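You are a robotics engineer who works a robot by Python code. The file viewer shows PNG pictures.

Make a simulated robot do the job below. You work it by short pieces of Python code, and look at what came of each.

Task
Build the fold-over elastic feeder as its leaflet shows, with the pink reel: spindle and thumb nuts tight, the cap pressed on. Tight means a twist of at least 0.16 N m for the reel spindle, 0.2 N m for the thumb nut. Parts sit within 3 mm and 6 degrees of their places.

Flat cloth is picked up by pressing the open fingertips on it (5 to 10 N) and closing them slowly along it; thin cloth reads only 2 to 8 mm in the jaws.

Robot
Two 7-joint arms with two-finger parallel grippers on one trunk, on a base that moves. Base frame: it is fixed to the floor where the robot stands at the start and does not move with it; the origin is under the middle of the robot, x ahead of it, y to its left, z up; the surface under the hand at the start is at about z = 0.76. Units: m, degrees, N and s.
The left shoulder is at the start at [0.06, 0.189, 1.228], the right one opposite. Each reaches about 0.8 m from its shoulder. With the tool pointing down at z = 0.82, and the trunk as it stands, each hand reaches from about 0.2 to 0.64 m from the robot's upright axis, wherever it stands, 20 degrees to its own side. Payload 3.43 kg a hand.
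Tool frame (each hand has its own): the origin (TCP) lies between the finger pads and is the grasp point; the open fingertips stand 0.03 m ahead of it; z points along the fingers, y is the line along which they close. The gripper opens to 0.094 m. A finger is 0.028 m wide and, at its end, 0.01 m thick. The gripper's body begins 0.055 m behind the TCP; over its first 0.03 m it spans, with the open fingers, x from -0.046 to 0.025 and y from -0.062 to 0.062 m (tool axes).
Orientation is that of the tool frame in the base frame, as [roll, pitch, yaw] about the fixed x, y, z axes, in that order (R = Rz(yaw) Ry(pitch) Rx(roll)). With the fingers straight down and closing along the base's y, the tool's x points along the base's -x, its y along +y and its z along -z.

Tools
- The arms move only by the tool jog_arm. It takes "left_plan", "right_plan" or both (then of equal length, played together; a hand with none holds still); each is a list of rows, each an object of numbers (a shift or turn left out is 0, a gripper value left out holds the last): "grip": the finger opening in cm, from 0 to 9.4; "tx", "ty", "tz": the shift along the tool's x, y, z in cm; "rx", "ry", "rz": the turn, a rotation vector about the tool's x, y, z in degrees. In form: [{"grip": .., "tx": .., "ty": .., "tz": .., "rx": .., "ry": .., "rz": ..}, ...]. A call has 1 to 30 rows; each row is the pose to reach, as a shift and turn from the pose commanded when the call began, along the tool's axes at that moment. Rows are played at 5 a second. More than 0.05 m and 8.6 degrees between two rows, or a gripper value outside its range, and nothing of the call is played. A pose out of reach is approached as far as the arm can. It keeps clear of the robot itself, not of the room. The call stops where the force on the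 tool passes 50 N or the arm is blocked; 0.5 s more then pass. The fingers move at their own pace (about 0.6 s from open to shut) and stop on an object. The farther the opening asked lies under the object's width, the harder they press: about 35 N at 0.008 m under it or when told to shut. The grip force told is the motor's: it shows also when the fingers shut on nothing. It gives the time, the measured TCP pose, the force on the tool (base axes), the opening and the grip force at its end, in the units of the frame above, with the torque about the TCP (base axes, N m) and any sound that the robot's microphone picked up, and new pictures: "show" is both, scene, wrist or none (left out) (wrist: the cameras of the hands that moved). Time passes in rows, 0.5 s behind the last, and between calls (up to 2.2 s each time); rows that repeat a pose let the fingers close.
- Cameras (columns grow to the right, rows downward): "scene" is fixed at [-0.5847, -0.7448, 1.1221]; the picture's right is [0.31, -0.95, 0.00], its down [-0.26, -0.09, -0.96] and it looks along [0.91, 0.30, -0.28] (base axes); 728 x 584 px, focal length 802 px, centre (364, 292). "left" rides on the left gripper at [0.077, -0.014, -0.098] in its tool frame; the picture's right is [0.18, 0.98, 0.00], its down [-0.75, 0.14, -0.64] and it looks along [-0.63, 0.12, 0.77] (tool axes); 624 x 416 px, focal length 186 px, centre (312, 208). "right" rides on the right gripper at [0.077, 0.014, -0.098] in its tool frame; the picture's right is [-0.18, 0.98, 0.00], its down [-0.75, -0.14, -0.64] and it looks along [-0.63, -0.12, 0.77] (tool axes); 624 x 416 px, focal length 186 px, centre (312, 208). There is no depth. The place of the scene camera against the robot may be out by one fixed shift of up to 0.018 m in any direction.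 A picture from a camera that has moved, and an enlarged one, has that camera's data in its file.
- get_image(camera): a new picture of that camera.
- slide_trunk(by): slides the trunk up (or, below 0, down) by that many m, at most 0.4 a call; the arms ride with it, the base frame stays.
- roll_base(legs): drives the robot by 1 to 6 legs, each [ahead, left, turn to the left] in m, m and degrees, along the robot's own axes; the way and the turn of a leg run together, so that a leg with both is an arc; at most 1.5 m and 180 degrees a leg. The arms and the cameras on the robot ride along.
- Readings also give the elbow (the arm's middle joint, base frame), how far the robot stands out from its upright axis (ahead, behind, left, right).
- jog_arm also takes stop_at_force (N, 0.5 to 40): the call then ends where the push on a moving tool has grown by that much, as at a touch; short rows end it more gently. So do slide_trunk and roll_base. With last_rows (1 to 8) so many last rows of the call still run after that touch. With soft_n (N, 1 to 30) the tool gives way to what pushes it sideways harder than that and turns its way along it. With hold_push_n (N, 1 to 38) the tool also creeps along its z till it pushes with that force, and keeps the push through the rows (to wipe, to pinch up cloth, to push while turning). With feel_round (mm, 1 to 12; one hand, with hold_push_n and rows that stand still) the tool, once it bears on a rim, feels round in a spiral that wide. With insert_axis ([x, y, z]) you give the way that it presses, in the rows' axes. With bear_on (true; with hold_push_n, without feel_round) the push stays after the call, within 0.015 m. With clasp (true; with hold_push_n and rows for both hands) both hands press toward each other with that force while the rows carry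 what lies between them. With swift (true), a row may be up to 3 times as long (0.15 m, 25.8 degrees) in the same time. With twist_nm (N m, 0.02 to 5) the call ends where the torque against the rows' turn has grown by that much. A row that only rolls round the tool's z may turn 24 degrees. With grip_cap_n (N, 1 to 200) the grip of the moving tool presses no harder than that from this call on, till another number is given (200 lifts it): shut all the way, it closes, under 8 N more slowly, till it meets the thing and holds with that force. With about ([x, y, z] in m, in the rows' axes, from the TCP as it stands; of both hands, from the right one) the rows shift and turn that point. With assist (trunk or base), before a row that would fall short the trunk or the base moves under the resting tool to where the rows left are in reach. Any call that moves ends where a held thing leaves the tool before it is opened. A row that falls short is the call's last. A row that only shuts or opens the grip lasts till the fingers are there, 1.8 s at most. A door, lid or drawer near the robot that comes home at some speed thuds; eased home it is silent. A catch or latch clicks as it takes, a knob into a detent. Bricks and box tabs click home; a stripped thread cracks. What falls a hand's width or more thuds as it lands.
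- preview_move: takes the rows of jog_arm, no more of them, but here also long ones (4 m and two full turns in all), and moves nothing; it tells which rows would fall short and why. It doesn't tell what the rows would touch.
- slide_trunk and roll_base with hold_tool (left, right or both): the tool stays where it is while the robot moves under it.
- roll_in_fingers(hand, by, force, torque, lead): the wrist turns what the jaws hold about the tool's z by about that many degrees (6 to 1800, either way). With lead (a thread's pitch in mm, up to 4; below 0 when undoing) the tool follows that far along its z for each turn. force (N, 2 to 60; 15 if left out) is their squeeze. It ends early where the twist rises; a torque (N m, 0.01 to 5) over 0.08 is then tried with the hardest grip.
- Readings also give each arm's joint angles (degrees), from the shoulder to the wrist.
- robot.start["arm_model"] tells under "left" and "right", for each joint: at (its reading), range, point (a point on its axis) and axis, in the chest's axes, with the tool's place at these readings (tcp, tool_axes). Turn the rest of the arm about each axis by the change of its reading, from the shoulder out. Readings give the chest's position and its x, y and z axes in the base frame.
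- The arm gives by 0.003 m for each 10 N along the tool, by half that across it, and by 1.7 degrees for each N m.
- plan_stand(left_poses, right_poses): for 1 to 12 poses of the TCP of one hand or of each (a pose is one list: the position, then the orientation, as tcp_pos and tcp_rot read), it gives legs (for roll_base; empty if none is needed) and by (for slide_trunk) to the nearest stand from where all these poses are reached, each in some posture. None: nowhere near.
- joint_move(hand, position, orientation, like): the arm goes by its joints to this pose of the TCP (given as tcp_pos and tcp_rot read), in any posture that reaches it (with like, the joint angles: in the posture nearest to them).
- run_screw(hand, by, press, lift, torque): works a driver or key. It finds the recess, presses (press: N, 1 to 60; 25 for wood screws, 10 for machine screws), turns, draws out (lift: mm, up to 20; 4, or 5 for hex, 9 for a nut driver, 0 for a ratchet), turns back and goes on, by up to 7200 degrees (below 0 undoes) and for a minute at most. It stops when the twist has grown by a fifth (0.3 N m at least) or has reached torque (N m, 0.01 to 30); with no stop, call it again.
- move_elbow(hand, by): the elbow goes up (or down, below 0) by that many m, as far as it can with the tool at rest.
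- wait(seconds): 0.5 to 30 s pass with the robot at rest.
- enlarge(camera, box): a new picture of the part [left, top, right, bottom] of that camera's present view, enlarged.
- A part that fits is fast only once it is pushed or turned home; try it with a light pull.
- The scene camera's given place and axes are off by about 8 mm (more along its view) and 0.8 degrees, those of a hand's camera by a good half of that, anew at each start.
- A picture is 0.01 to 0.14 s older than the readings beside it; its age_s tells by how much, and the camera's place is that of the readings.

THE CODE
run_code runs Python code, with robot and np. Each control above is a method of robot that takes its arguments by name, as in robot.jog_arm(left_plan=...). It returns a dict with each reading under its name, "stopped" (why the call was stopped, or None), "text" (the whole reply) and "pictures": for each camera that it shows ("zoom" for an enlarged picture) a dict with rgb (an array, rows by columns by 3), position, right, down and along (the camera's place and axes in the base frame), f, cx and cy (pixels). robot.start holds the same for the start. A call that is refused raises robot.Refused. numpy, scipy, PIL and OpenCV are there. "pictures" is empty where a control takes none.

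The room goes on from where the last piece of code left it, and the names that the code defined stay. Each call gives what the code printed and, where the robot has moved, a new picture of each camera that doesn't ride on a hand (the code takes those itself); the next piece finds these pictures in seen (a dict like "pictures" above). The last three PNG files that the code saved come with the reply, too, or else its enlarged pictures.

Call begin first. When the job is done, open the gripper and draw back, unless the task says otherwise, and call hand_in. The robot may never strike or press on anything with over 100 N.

Request:
begin()

```text
The code runs in /workdir/runs/start0.
t: 0.0
left_tcp_pos: [0.5252, 0.242, 1.0232]
left_tcp_rot: [180.0, -0.1, -180.0]
left_wrist_force: [0.3, -0.7, 0.0]
left_torque: [0.0, 0.01, 0.01]
left_gripper_width: 0.0939
left_grasp_force: 0.1
left_joint angles: [6.6, 46.5, 4.9, 87.1, 0.0, 41.4, -6.6]
left_elbow: [0.319, 0.2198, 1.4085]
right_tcp_pos: [0.3233, -0.4331, 1.0188]
right_tcp_rot: [-179.9, -0.1, 179.9]
right_wrist_force: [-0.3, -0.9, -0.1]
right_torque: [0.02, -0.04, 0.01]
right_gripper_width: 0.0937
right_grasp_force: 0.1
right_joint angles: [43.1, 22.6, 26.8, 103.9, 0.1, 26.6, -43.1]
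right_elbow: [0.2101, -0.3279, 1.452]
trunk travel left (down, up): [-0.8, 0.19]
robot x, y, heading: [0.0, -0.004, 0.1]
stands out: [0.571, 0.23, 0.303, 0.495]
chest position: [0.0021, -0.0008, 1.2277]
chest axes: [[1.0, 0.0, -0.0018], [0.0, 1.0, 0.0006], [0.0018, -0.0006, 1.0]]
at 0 s; pictures: scene
```

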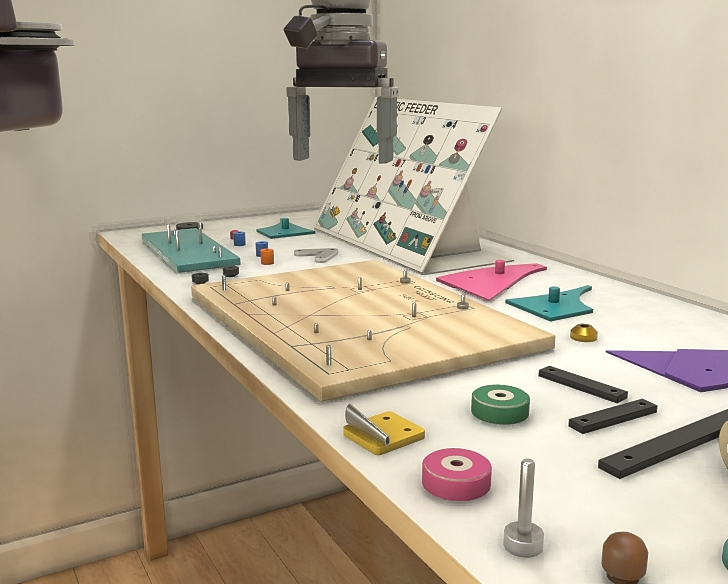

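```python
from PIL import Image
import os
def save(p,name,scale=1):
    im=Image.fromarray(p['rgb'])
    if scale!=1: im=im.resize((int(im.width*scale),int(im.height*scale)),Image.LANCZOS)
    im.save(name)
print(robot.start.keys())
print(robot.start['arm_model'])
r=robot.enlarge(camera='scene',box=[310,90,510,280])
print(r['text'])
save(r['pictures']['zoom'],'a.png')
r=robot.get_image(camera='left');save(r['pictures']['left'],'l.png',2)
print({k:v for k,v in r['pictures']['left'].items() if k!='rgb'})
r=robot.get_image(camera='right');save(r['pictures']['right'],'r.png',2)
```

```text
dict_keys(['stopped', 'text', 't', 'left_tcp_pos', 'left_tcp_rot', 'left_wrist_force', 'left_torque', 'left_gripper_width', 'left_grasp_force', 'left_joint angles', 'left_elbow', 'right_tcp_pos', 'right_tcp_rot', 'right_wrist_force', 'right_torque', 'right_gripper_width', 'right_grasp_force', 'right_joint angles', 'right_elbow', 'trunk travel left (down, up)', 'robot x, y, heading', 'stands out', 'chest position', 'chest axes', 'pictures', 'arm_model'])
{'left': {'at': [6.56, 46.51, 4.9, 87.11, 0.01, 41.44, -6.56], 'range': [[-129.0, 129.0], [-18.0, 155.0], [-26.0, 95.0], [2.0, 147.0], [-164.0, 164.0], [-115.0, 55.0], [-172.0, 172.0]], 'point': [[0.058, 0.1895, -0.0996], [0.0578, 0.1895, 0.0004], [0.172, 0.2028, 0.1099], [0.3167, 0.2195, 0.182], [0.3995, 0.229, 0.1403], [0.5208, 0.2428, 0.0027], [0.521, 0.2428, -0.0673]], 'axis': [[-0.0018, 0.0006, 1.0], [-0.1142, 0.9935, -0.0008], [-0.1142, 0.9935, -0.0008], [-0.1142, 0.9935, -0.0008], [-0.6594, -0.0752, 0.748], [-0.1143, 0.9934, -0.0008], [-0.0027, 0.0005, 1.0]], 'slides': [False, False, False, False, False, False, False], 'tcp': [0.5214, 0.2427, -0.2023], 'tool_axes': [[-1.0, 0.0, -0.0027], [0.0, 1.0, -0.0005], [0.0027, -0.0005, -1.0]]},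 'right': {'at': [43.07, 22.63, 26.85, 103.87, 0.06, 26.62, -43.13], 'range': [[-129.0, 129.0], [-18.0, 155.0], [-26.0, 95.0], [2.0, 147.0], [-164.0, 164.0], [-115.0, 55.0], [-172.0, 172.0]], 'point': [[0.058, -0.1882, -0.0994], [0.0578, -0.1881, 0.0006], [0.1022, -0.2297, 0.1473], [0.2067, -0.3275, 0.2243], [0.2578, -0.3752, 0.1626], [0.3183, -0.4317, -0.0016], [0.3185, -0.4317, -0.0716]], 'axis': [[0.0018, -0.0006, -1.0], [0.6829, 0.7305, 0.0008], [0.6829, 0.7305, 0.0008], [0.6829, 0.7305, 0.0008], [0.3292, -0.3068, -0.893], [0.6836, 0.7298, 0.0013], [0.0025, -0.0006, -1.0]], 'slides': [False, False, False, False, False, False, False], 'tcp': [0.3188, -0.4318, -0.2066], 'tool_axes': [[-1.0, 0.0, -0.0025], [0.0, 1.0, -0.0006], [0.0025, -0.0006, -1.0]]}}
3.07 times; it has an f, cx and cy of its own
{'position': array([0.4477, 0.2269, 1.1208]), 'right': array([-0.1828,  0.9831,  0.0012]), 'down': array([0.7543, 0.1395, 0.6416]), 'along': array([ 0.6306,  0.1182, -0.7671]), 'f': 185.5, 'cx': 312.0, 'cy': 208.0, 'age_s': 0.043}
at 0 s; pictures: a.png, l.png, r.png
```

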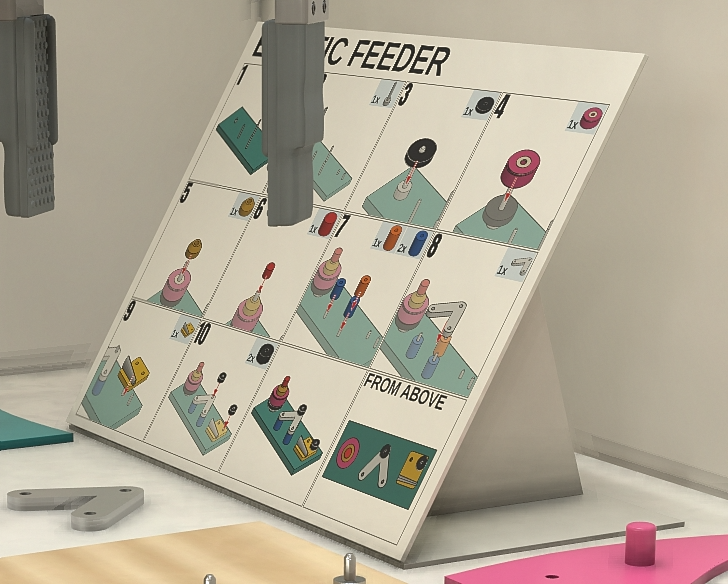

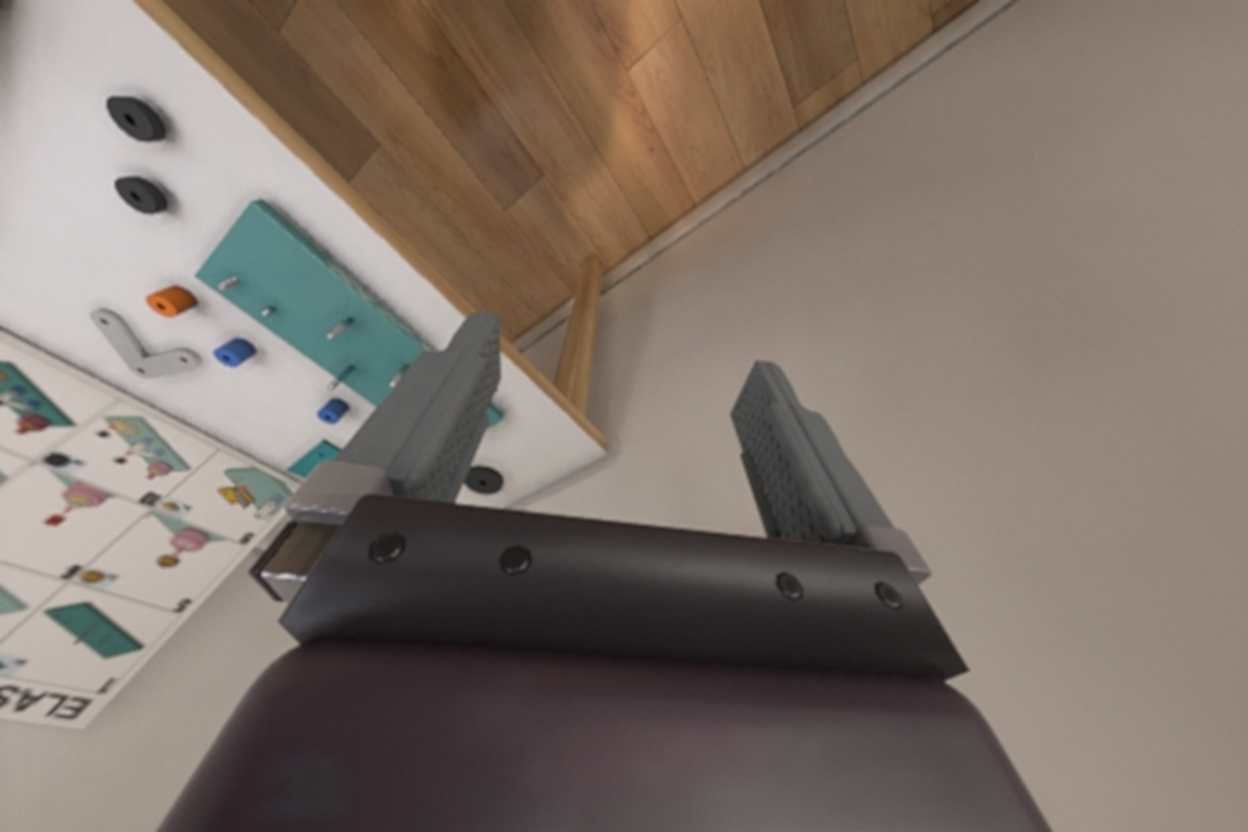

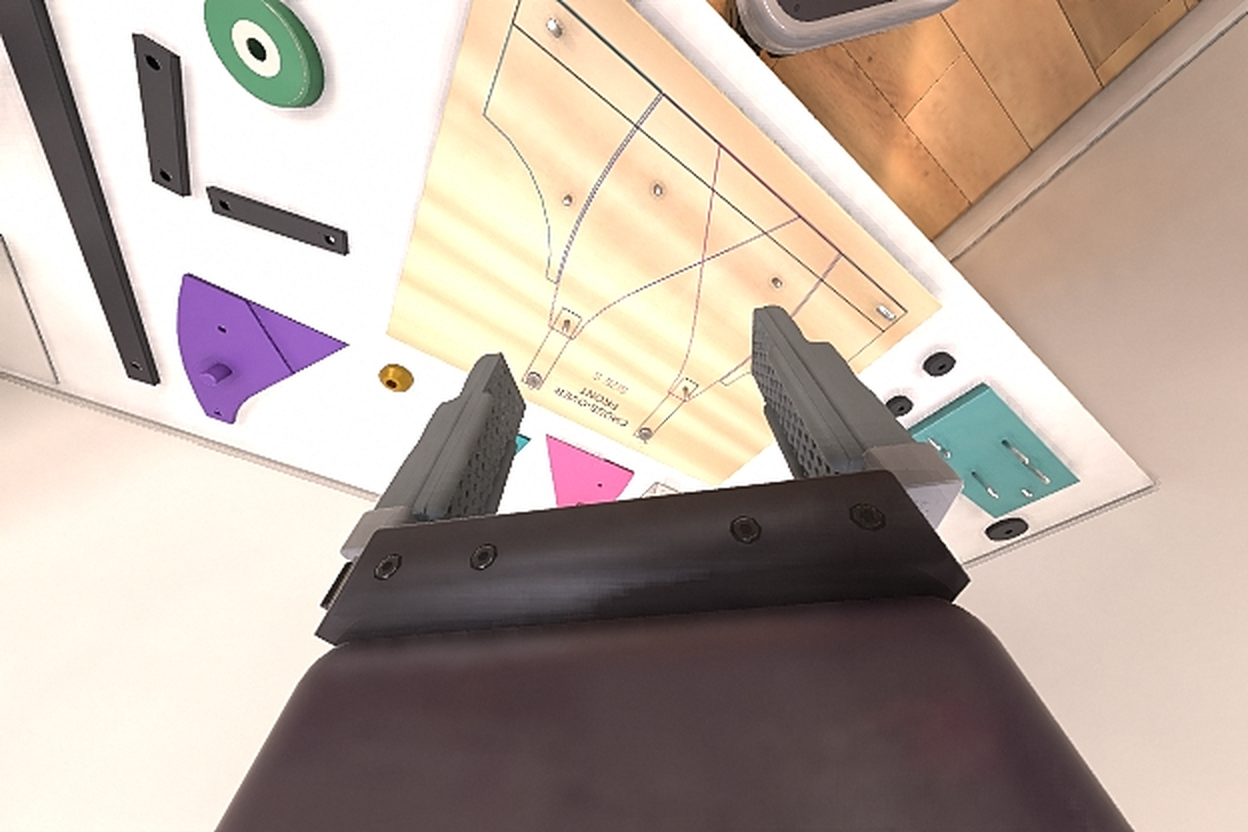

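```python
from scipy.spatial.transform import Rotation as Rot
import cv2
def ray(p,u,v):
    d=np.array(p['along'])+np.array(p['right'])*(u-p['cx'])/p['f']+np.array(p['down'])*(v-p['cy'])/p['f']
    return np.array(p['position']),d/np.linalg.norm(d)
def onz(p,u,v,z):
    o,d=ray(p,u,v); return o+d*(z-o[2])/d[2]
def proj(p,X):
    d=np.array(X)-np.array(p['position'])
    a=d@np.array(p['along'])
    return np.array([p['cx']+p['f']*(d@np.array(p['right']))/a,p['cy']+p['f']*(d@np.array(p['down']))/a])
def tri(obs):
    A=np.zeros((3,3));b=np.zeros(3)
    for p,u,v in obs:
        o,d=ray(p,u,v);M=np.eye(3)-np.outer(d,d);A+=M;b+=M@o
    X=np.linalg.solve(A,b)
    return X,[np.round(proj(p,X)-[u,v],1) for p,u,v in obs]
S0=robot.start['pictures']['scene']
np.set_printoptions(precision=4,suppress=True)
for n,(u,v) in dict(corner=(97,232),edge=(470,584),pink=(457,490),green=(500,412),spindle=(523,548),folder=(385,440),cone=(584,336),base=(190,260),nut1=(200,281),nut2=(231,274),V=(316,258),leafL=(314,232),leafR=(420,275),board=(322,400),brown=(625,572)).items():
    print(n,onz(S0,u,v,0.76))
for i,b in enumerate([[350,100,450,180],[410,100,510,180],[310,145,430,245]]):
    r=robot.enlarge(camera='scene',box=b);save(r['pictures']['zoom'],f'z{i}.png')
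```

```text
corner [0.874  0.3468 0.76  ]
edge [-0.0895 -0.6633  0.76  ]
pink [ 0.037  -0.6276  0.76  ]
green [ 0.2111 -0.6382  0.76  ]
spindle [-0.0329 -0.6939  0.76  ]
folder [ 0.1097 -0.54    0.76  ]
cone [ 0.4932 -0.709   0.76  ]
base [0.7102 0.0228 0.76  ]
nut1 [ 0.583  -0.0694  0.76  ]
nut2 [ 0.6414 -0.0981  0.76  ]
V [ 0.7987 -0.1971  0.76  ]
leafL [ 1.0215 -0.1052  0.76  ]
leafR [ 0.7381 -0.4163  0.76  ]
board [ 0.1815 -0.4457  0.76  ]
brown [-0.0401 -0.7692  0.76  ]
at 0 s; pictures: z0.png, z1.png, z2.png
```

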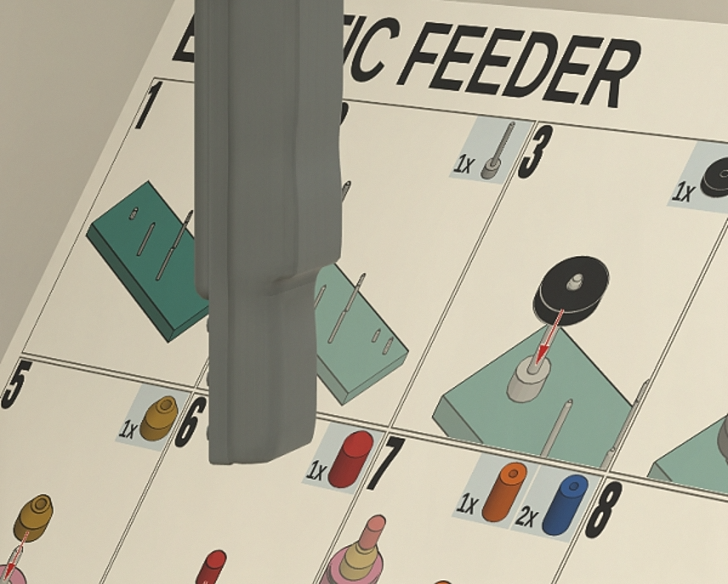

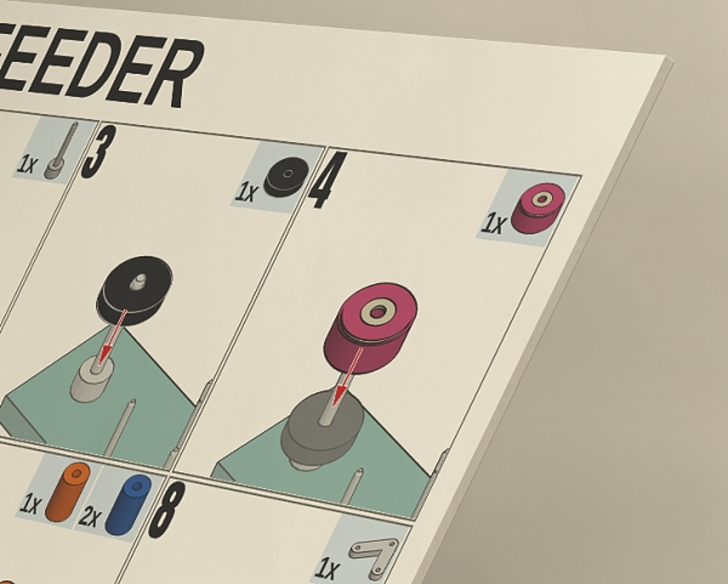

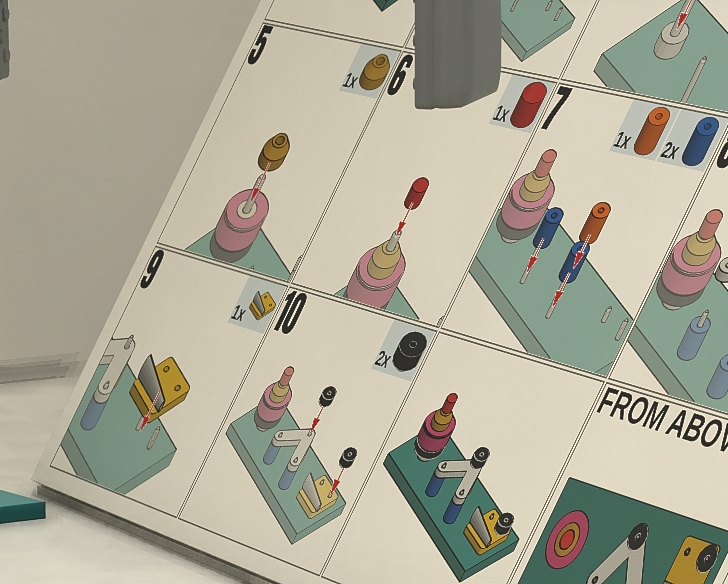

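```python
for i,b in enumerate([[355,155,465,265],[120,195,270,300],[210,200,350,290]]):
    r=robot.enlarge(camera='scene',box=b);save(r['pictures']['zoom'],f'z{i}.png',1.5)
```

```text
at 0 s; pictures: z0.png, z1.png, z2.png
```

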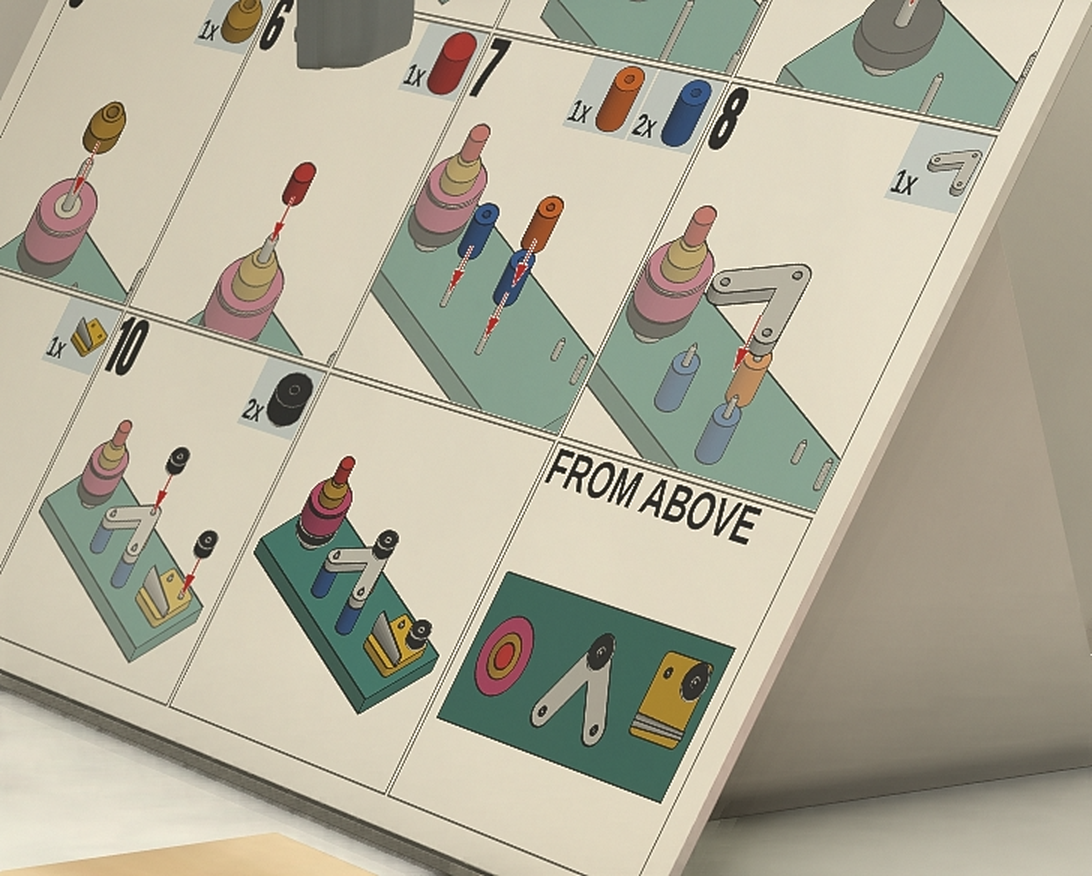

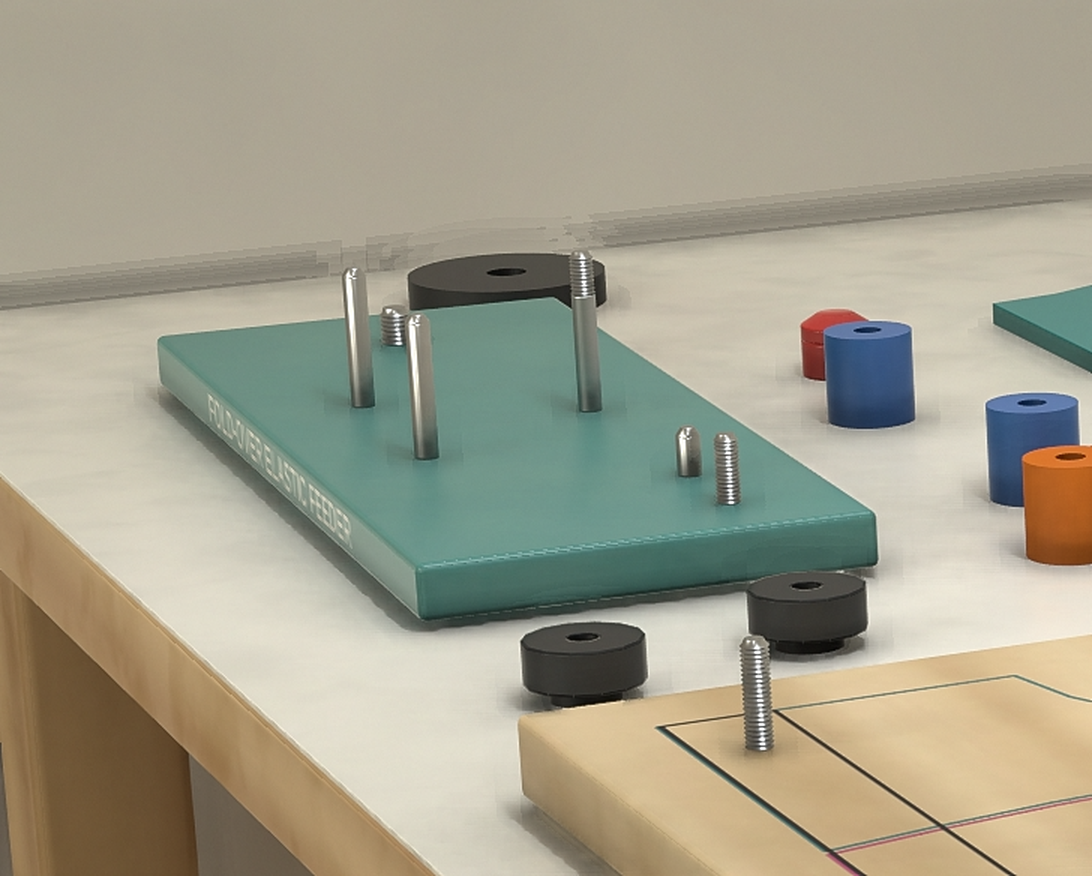

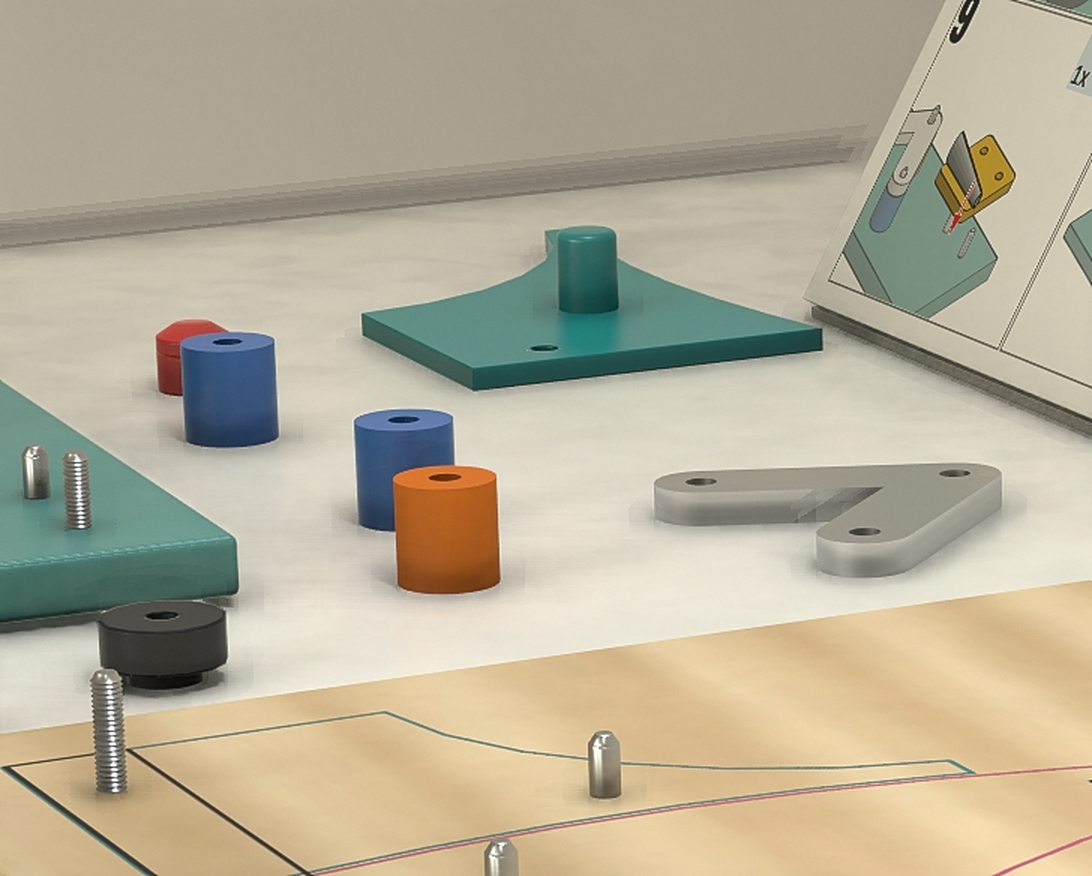

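```python
for i,b in enumerate([[330,385,450,470],[410,430,590,580],[540,300,640,360]]):
    r=robot.enlarge(camera='scene',box=b);save(r['pictures']['zoom'],f'z{i}.png',1.2)
```

```text
at 0 s; pictures: z0.png, z1.png, z2.png
```

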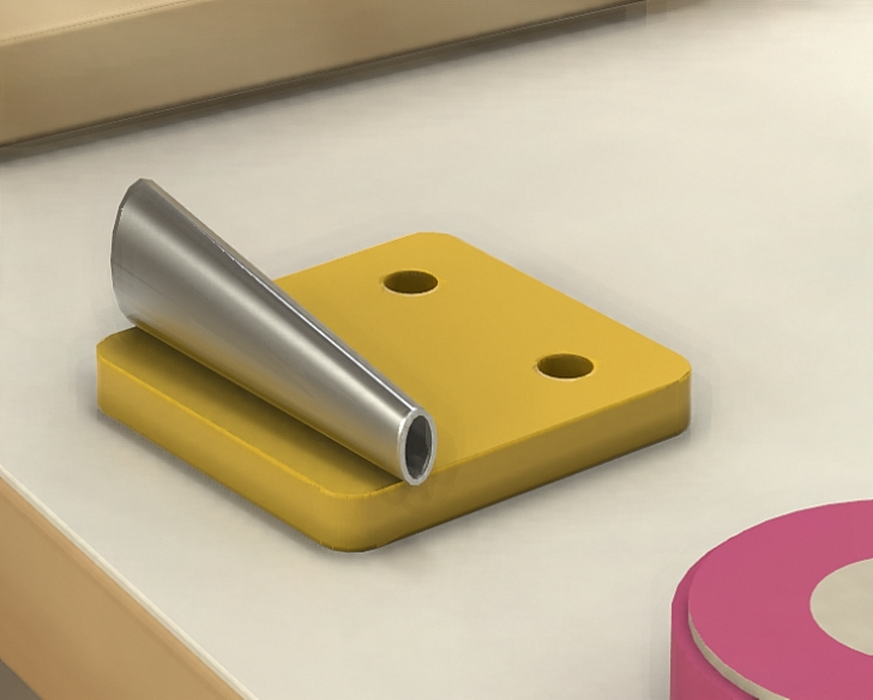

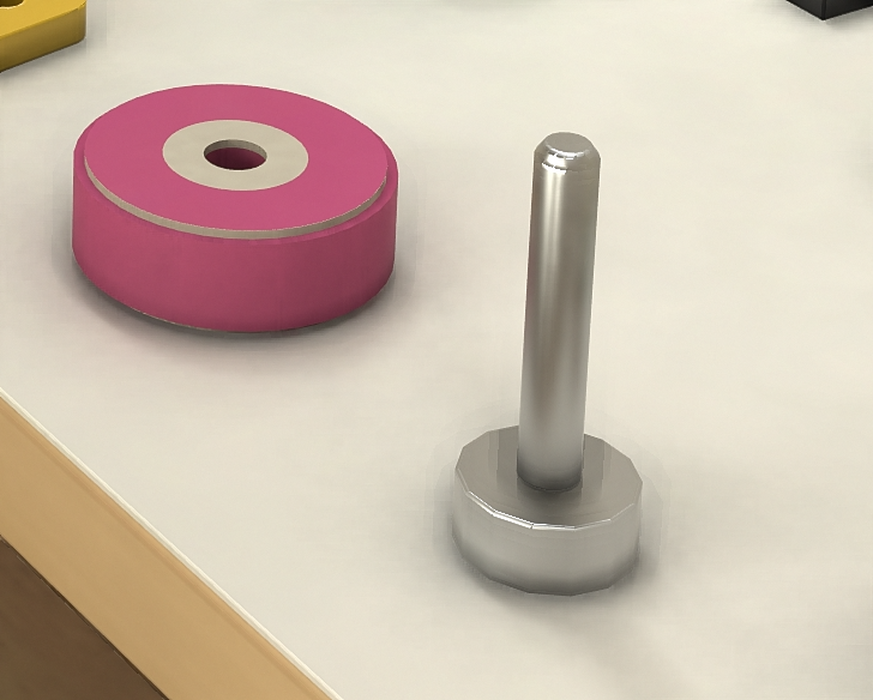

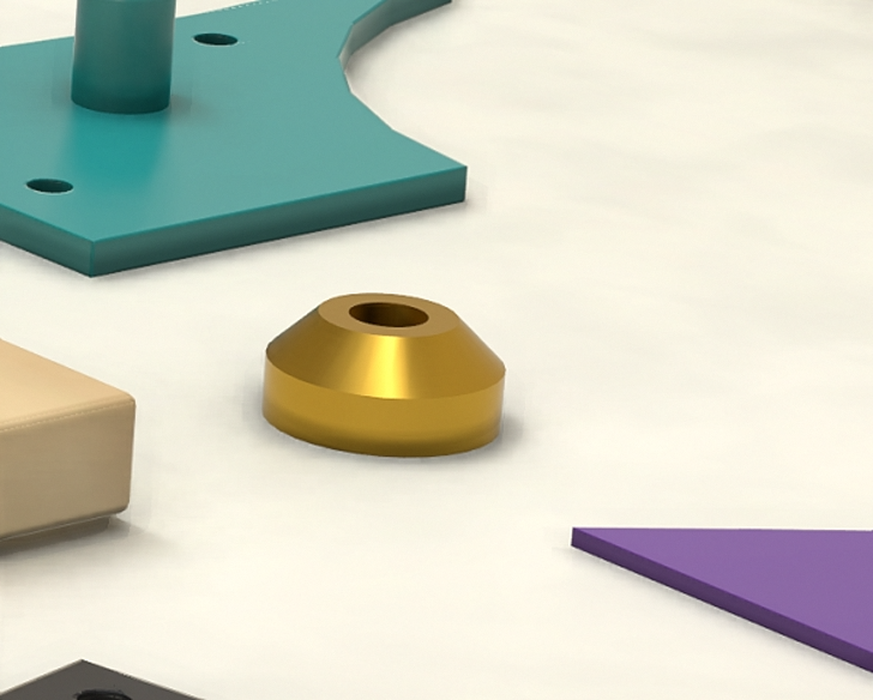

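```python
import time
L0=robot.get_image(camera='left')['pictures']['left']
R0=robot.get_image(camera='right')['pictures']['right']
n=np.array([0.724,-0.690]);l=np.array([0.690,0.724])
def uv(X): return np.array([X[:2]@n,X[:2]@l,X[2]])
for nm,p,u,v,z in [('cornerL',L0,607,450,.76),('edgeL',L0,165,0,.76),('cornerR',R0,1157,483,.76),('edgeR',R0,700,0,.76),('wallL',L0,610,290,0),('wallL2',L0,990,5,0),('legfoot',L0,595,260,0),('wallR',R0,950,235,0),('wallR2',R0,1215,0,0),('backR',R0,0,372,.76),('backR2',R0,370,497,.76),('baseR',R0,775,55,0.0),('baseR',R0,775,55,0.2)]:
    X=onz(p,u/2,v/2,z);print(nm,X,uv(X))
print(tri([(L0,607/2,450/2),(R0,1157/2,483/2),(S0,97,232)]))
print(tri([(L0,130/2,118/2),(R0,937/2,364/2),(S0,200,274)]))
print(uv(onz(S0,155,560,0)),uv(onz(S0,50,565,0)))
```

```text
cornerL [0.8084 0.2707 0.76  ] [0.3985 0.7537 0.76  ]
edgeL [ 0.4504 -0.0773  0.76  ] [0.3794 0.2548 0.76  ]
cornerR [0.8101 0.2754 0.76  ] [0.3965 0.7584 0.76  ]
edgeR [ 0.2032 -0.3594  0.76  ] [ 0.3951 -0.12    0.76  ]
wallL [0.8816 0.2653 0.    ] [0.4552 0.8003 0.    ]
wallL2 [0.1552 0.9354 0.    ] [-0.5331  0.7843  0.    ]
legfoot [0.8019 0.2082 0.    ] [0.4369 0.7041 0.    ]
wallR [0.6844 0.4247 0.    ] [0.2025 0.7797 0.    ]
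wallR2 [0.305  0.7903 0.    ] [-0.3245  0.7826  0.    ]
backR [ 0.3423 -1.1566  0.76  ] [ 1.0459 -0.6012  0.76  ]
backR2 [ 0.6241 -0.8833  0.76  ] [ 1.0613 -0.2089  0.76  ]
baseR [ 0.2225 -0.0801  0.    ] [0.2164 0.0955 0.    ]
baseR [ 0.2267 -0.1406  0.2   ] [0.2612 0.0546 0.2   ]
(array([0.7937, 0.2712, 0.7741]), [array([ 0.9, -0. ]), array([7.9, 0.4]), array([6.7, 3.2])])
(array([ 0.5164, -0.1178,  0.7836]), [array([-2.9, -2. ]), array([7.4, 1.4]), array([5.3, 5.7])])
[0.4319 0.7212 0.    ] [0.2131 0.817  0.    ]
at 0 s; pictures: none, as the robot has not moved
```

```python
ST={}
def upd(r):
    for k,v in r.items():
        if k not in('pictures','text'): ST[k]=v
    return r
upd(robot.start)
def pose(h):
    return np.array(ST[h+'_tcp_pos'],float),Rot.from_euler('xyz',ST[h+'_tcp_rot'],degrees=True).as_matrix()
r=upd(robot.roll_base(legs=[[0,0,-43.7]]))
print(r['text'])
for h in('left','right'):
    r=robot.get_image(camera=h);save(r['pictures'][h],h+'.png',2)
print(r.keys(), r['text'])
```

```text
t: 2.6
left_tcp_pos: [0.5462, -0.1892, 1.0235]
left_tcp_rot: [179.9, -0.1, 136.0]
left_wrist_force: [-0.6, 0.1, 1.0]
left_torque: [0.02, -0.01, -0.03]
left_gripper_width: 0.0939
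left_grasp_force: 0.0
left_joint angles: [6.5, 46.5, 4.9, 87.1, -0.1, 41.5, -6.5]
left_elbow: [0.3833, -0.0623, 1.4062]
right_tcp_pos: [-0.0663, -0.534, 1.0193]
right_tcp_rot: [180.0, 0.0, 136.1]
right_wrist_force: [-0.1, 0.9, -0.9]
right_torque: [0.01, 0.01, 0.01]
right_gripper_width: 0.0937
right_grasp_force: 0.1
right_joint angles: [43.1, 22.7, 26.8, 103.9, 0.1, 26.7, -43.1]
right_elbow: [-0.0769, -0.3833, 1.4514]
trunk travel left (down, up): [-0.8, 0.19]
robot x, y, heading: [0.0011, 0.0039, -43.9]
stands out: [0.571, 0.247, 0.304, 0.495]
chest position: [0.001, -0.0024, 1.2275]
chest axes: [[0.7208, -0.6931, -0.0018], [0.6931, 0.7208, 0.0004], [0.0011, -0.0015, 1.0]]
dict_keys(['stopped', 'text', 'taken', 'pictures']) taken
at 3 s; pictures: scene, left.png, right.png
```

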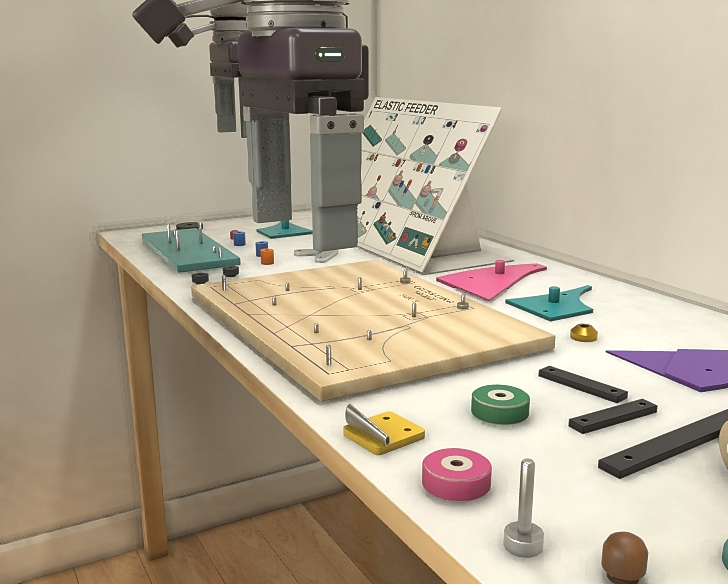

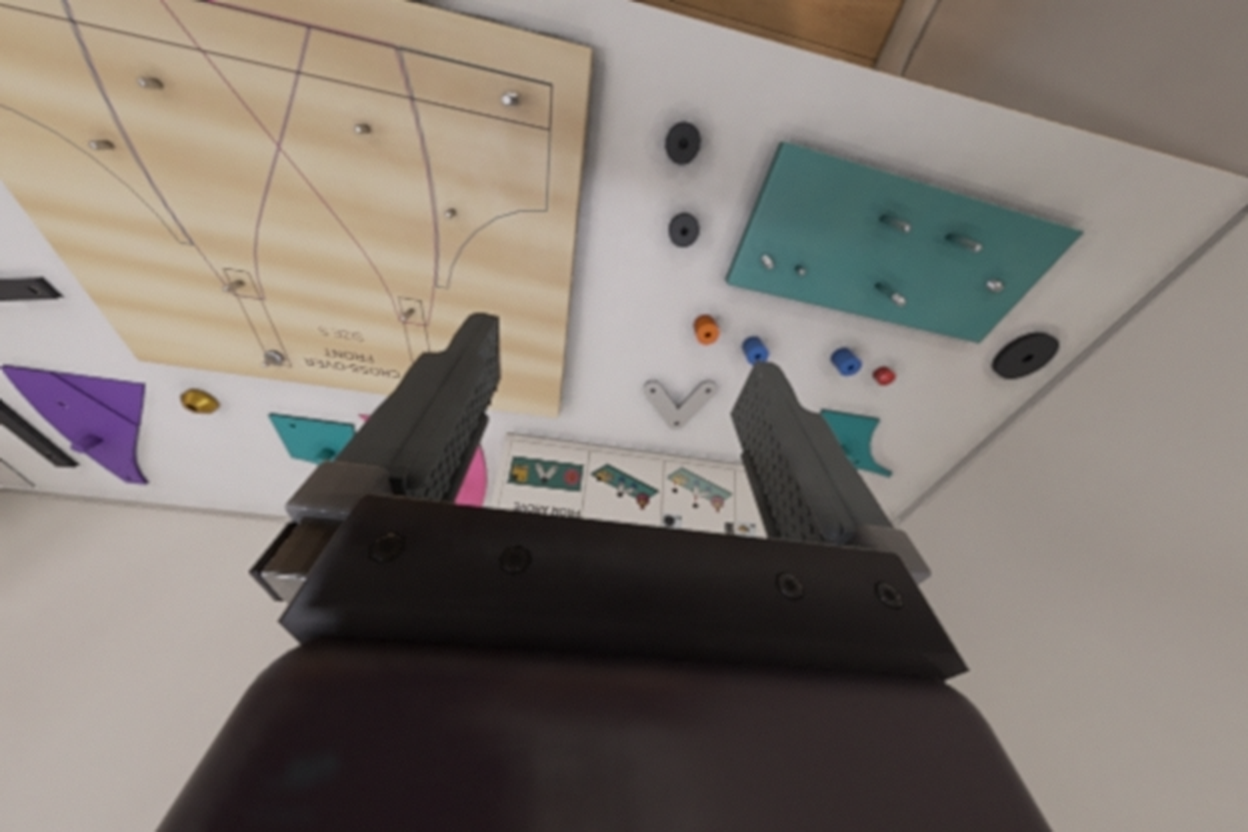

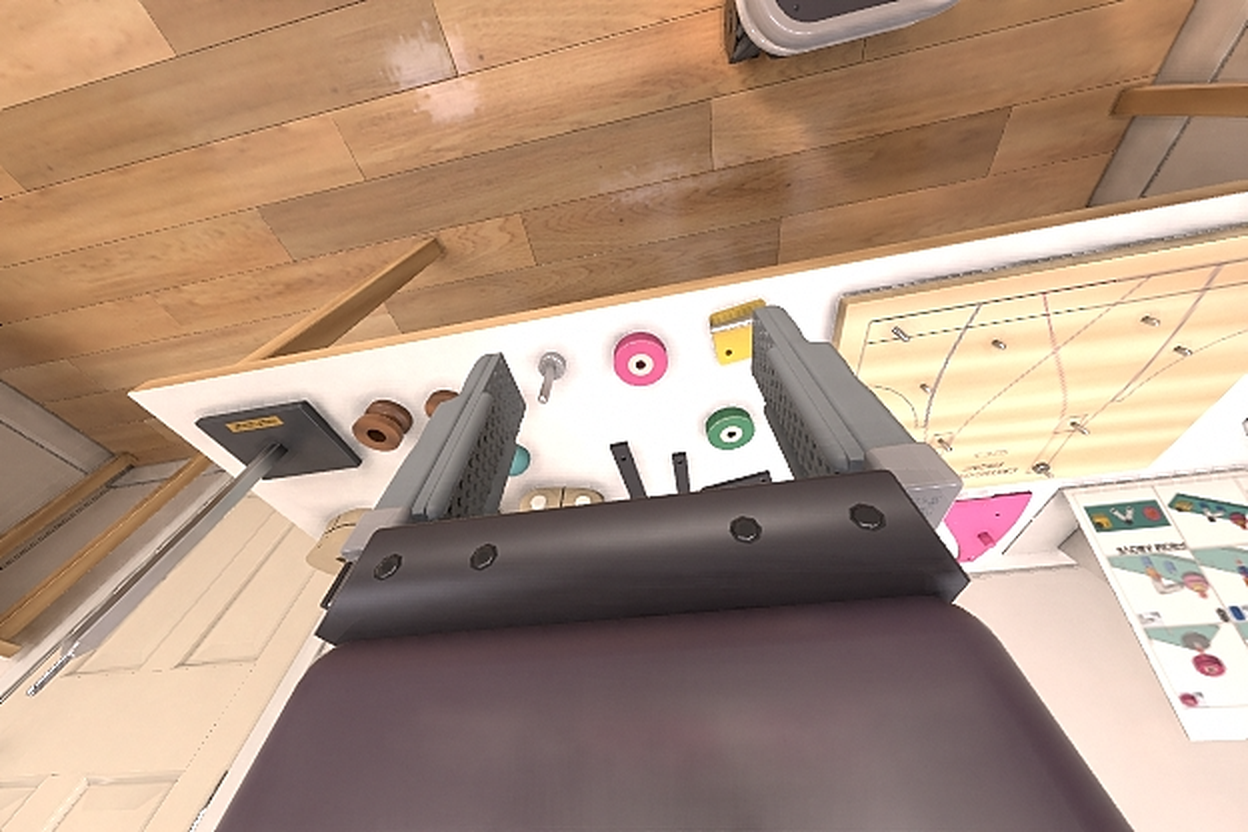

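```python
HD=-43.9
TW=Rot.from_euler('z',HD,degrees=True).as_matrix()  # table->base
RD=np.diag([-1.,1,-1])
def Rt(yaw=0,pitch=0,roll=0):
    # yaw about table z; pitch>0 : fingers lean toward tool -x (away from the camera side)
    return Rot.from_euler('z',yaw,degrees=True).as_matrix()@Rot.from_euler('y',-pitch,degrees=True).as_matrix()@Rot.from_euler('x',roll,degrees=True).as_matrix()@RD
def tp(h):
    p,R=pose(h);return TW.T@p,TW.T@R
def ypr(R):
    a=Rot.from_matrix(R@RD).as_euler('ZYX',degrees=True);return np.array([a[0],-a[1],a[2]])
def st(h):
    p,R=tp(h)
    print(h,'p',p,'ypr',np.round(ypr(R),1),'F',np.round(TW.T@np.array(ST[h+'_wrist_force']),1),'T',np.round(TW.T@np.array(ST[h+'_torque']),2),'w',ST[h+'_gripper_width'],'gf',ST[h+'_grasp_force'],'q',ST[h+'_joint angles'],'stop',ST.get('stopped'))
def rows_to(h,P,R,grip=None,step=0.03,astep=7,minrows=1,ease=True):
    p0,R0=tp(h)
    d=R0.T@(np.array(P)-p0); rv=Rot.from_matrix(R0.T@R).as_rotvec(degrees=True)
    n=int(max(minrows,np.ceil(np.linalg.norm(d)/step),np.ceil(np.linalg.norm(rv)/astep)))
    rows=[]
    for i in range(1,n+1):
        s=i/n
        row=dict(tx=d[0]*100*s,ty=d[1]*100*s,tz=d[2]*100*s,rx=rv[0]*s,ry=rv[1]*s,rz=rv[2]*s)
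        row={k:float(v) for k,v in row.items()}
        if grip is not None: row['grip']=float(grip)
        rows.append(row)
    return rows
def jog(h,rows,**kw):
    r=upd(robot.jog_arm(**{h+'_plan':rows},**kw))
    extra=[ln for ln in r['text'].split('\n') if ln.split(':')[0] not in KN]
    if extra: print('  >>',' | '.join(extra))
    return r
KN=set(k for k in robot.start.keys())-{'stopped'}
def mv(h,P,R=None,grip=None,step=0.03,astep=7,check=True,**kw):
    if R is None: R=tp(h)[1]
    for it in range(3):
        rows=rows_to(h,P,R,grip,step,astep)
        last=len(rows)<=29
        rows=rows[:29]
        r=jog(h,rows+[rows[-1]],**kw)
        if last or r['stopped']: break
    return r
def prev(h,P,R):
    rows=rows_to(h,P,R,None,0.045,8)
    if len(rows)>30: rows=rows_to(h,P,R,None,0.1,20)
    return robot.preview_move(**{h+'_plan':rows})['text']
CAL={'left':np.zeros(7),'right':np.zeros(7),'scene':np.zeros(7)}
def fix(p,name,c=None):
    # picture -> table frame, with mount correction
    c=CAL[name] if c is None else c
    raw=p.get('raw',p)
    Rc=np.array([raw['right'],raw['down'],raw['along']]).T
    U,_,Vt=np.linalg.svd(Rc);Rc=TW.T@U@Vt
    pos=TW.T@np.array(raw['position'])+Rc@c[:3]
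    Rc=Rc@Rot.from_rotvec(c[3:6]).as_matrix()
    return dict(raw=raw,name=name,rgb=raw['rgb'],position=pos,right=Rc[:,0],down=Rc[:,1],along=Rc[:,2],f=raw['f']*(1+c[6]),cx=raw['cx'],cy=raw['cy'])
def pic(name):
    return fix(robot.get_image(camera=name)['pictures'][name],name)
def zoom(name,box):
    return fix(robot.enlarge(camera=name,box=[int(round(b)) for b in box])['pictures']['zoom'],name)
def zat(name,X,k=6,p=None):
    p=p or pic(name);H,W=p['rgb'].shape[:2]
    u,v=proj(p,X);w=W/k;hh=H/k
    x0=np.clip(u-w/2,0,W-w);y0=np.clip(v-hh/2,0,H-hh)
    return zoom(name,[x0,y0,x0+w,y0+hh])
st('left');st('right')
print(prev('right',[0.52,-0.12,1.0],Rt(0)))
print(robot.preview_move(right_plan=[dict(tz=1)]).keys())
```

```text
left p [0.5248 0.2424 1.0235] ypr [-0.1 -0.1  0.1] F [-0.5 -0.3  1. ] T [ 0.02  0.01 -0.03] w 0.0939 gf 0.0 q [6.5, 46.5, 4.9, 87.1, -0.1, 41.5, -6.5] stop None
right p [ 0.3225 -0.4307  1.0193] ypr [ 0. -0.  0.] F [-0.7  0.6 -0.9] T [0.   0.01 0.01] w 0.0937 gf 0.1 q [43.1, 22.7, 26.8, 103.9, 0.1, 26.7, -43.1] stop None
every row is in reach
dict_keys(['stopped', 'text', 'every row is in reach', 'pictures'])
at 3 s; pictures: scene
```

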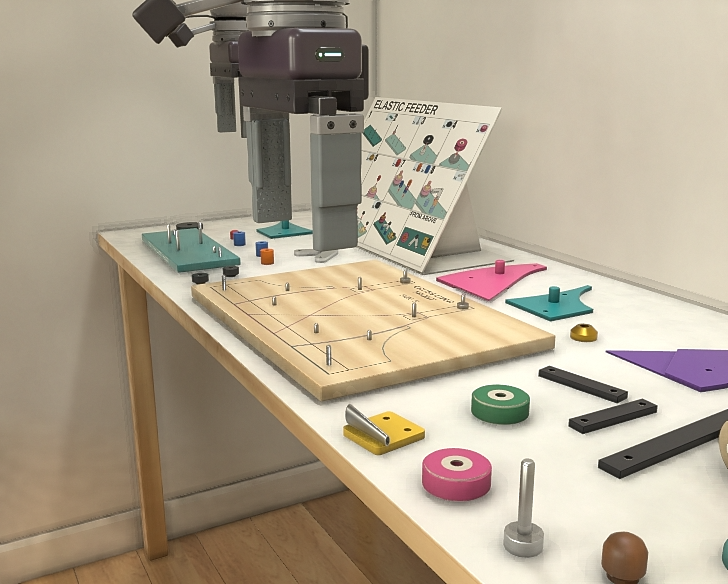

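```python
mv('right',[0.52,-0.12,1.0],Rt(0));st('right')
mv('right',[0.52,-0.12,0.92],Rt(0));st('right')
p=pic('right');save(p,'r.png',2)
print(p['raw']['position'],p['raw']['age_s'])
save(zoom('scene',[355,105,445,177]),'z0.png',1.5)
```

```text
>> right joints allow a turn about the tool's z of: [160.0, -180.0]
right p [ 0.5185 -0.1218  0.9999] ypr [ 0.1 -0.1 -0.1] F [-0.4 -0.4  0.3] T [0.   0.01 0.04] w 0.0937 gf 0.0 q [-8.3, 41.8, 19.0, 79.5, 0.1, 39.6, 8.2] stop None
  >> right joints allow a turn about the tool's z of: [160.0, -180.0]
right p [ 0.5203 -0.12    0.9196] ypr [ 0.1 -0.2 -0.1] F [-0.4  0.1 -0.4] T [ 0.02  0.02 -0.01] w 0.0937 gf 0.0 q [-8.4, 52.5, 21.4, 73.6, 0.1, 32.5, 8.4] stop None
[ 0.2467 -0.3829  1.0167] 0.055
at 8 s; pictures: scene, r.png, z0.png
```

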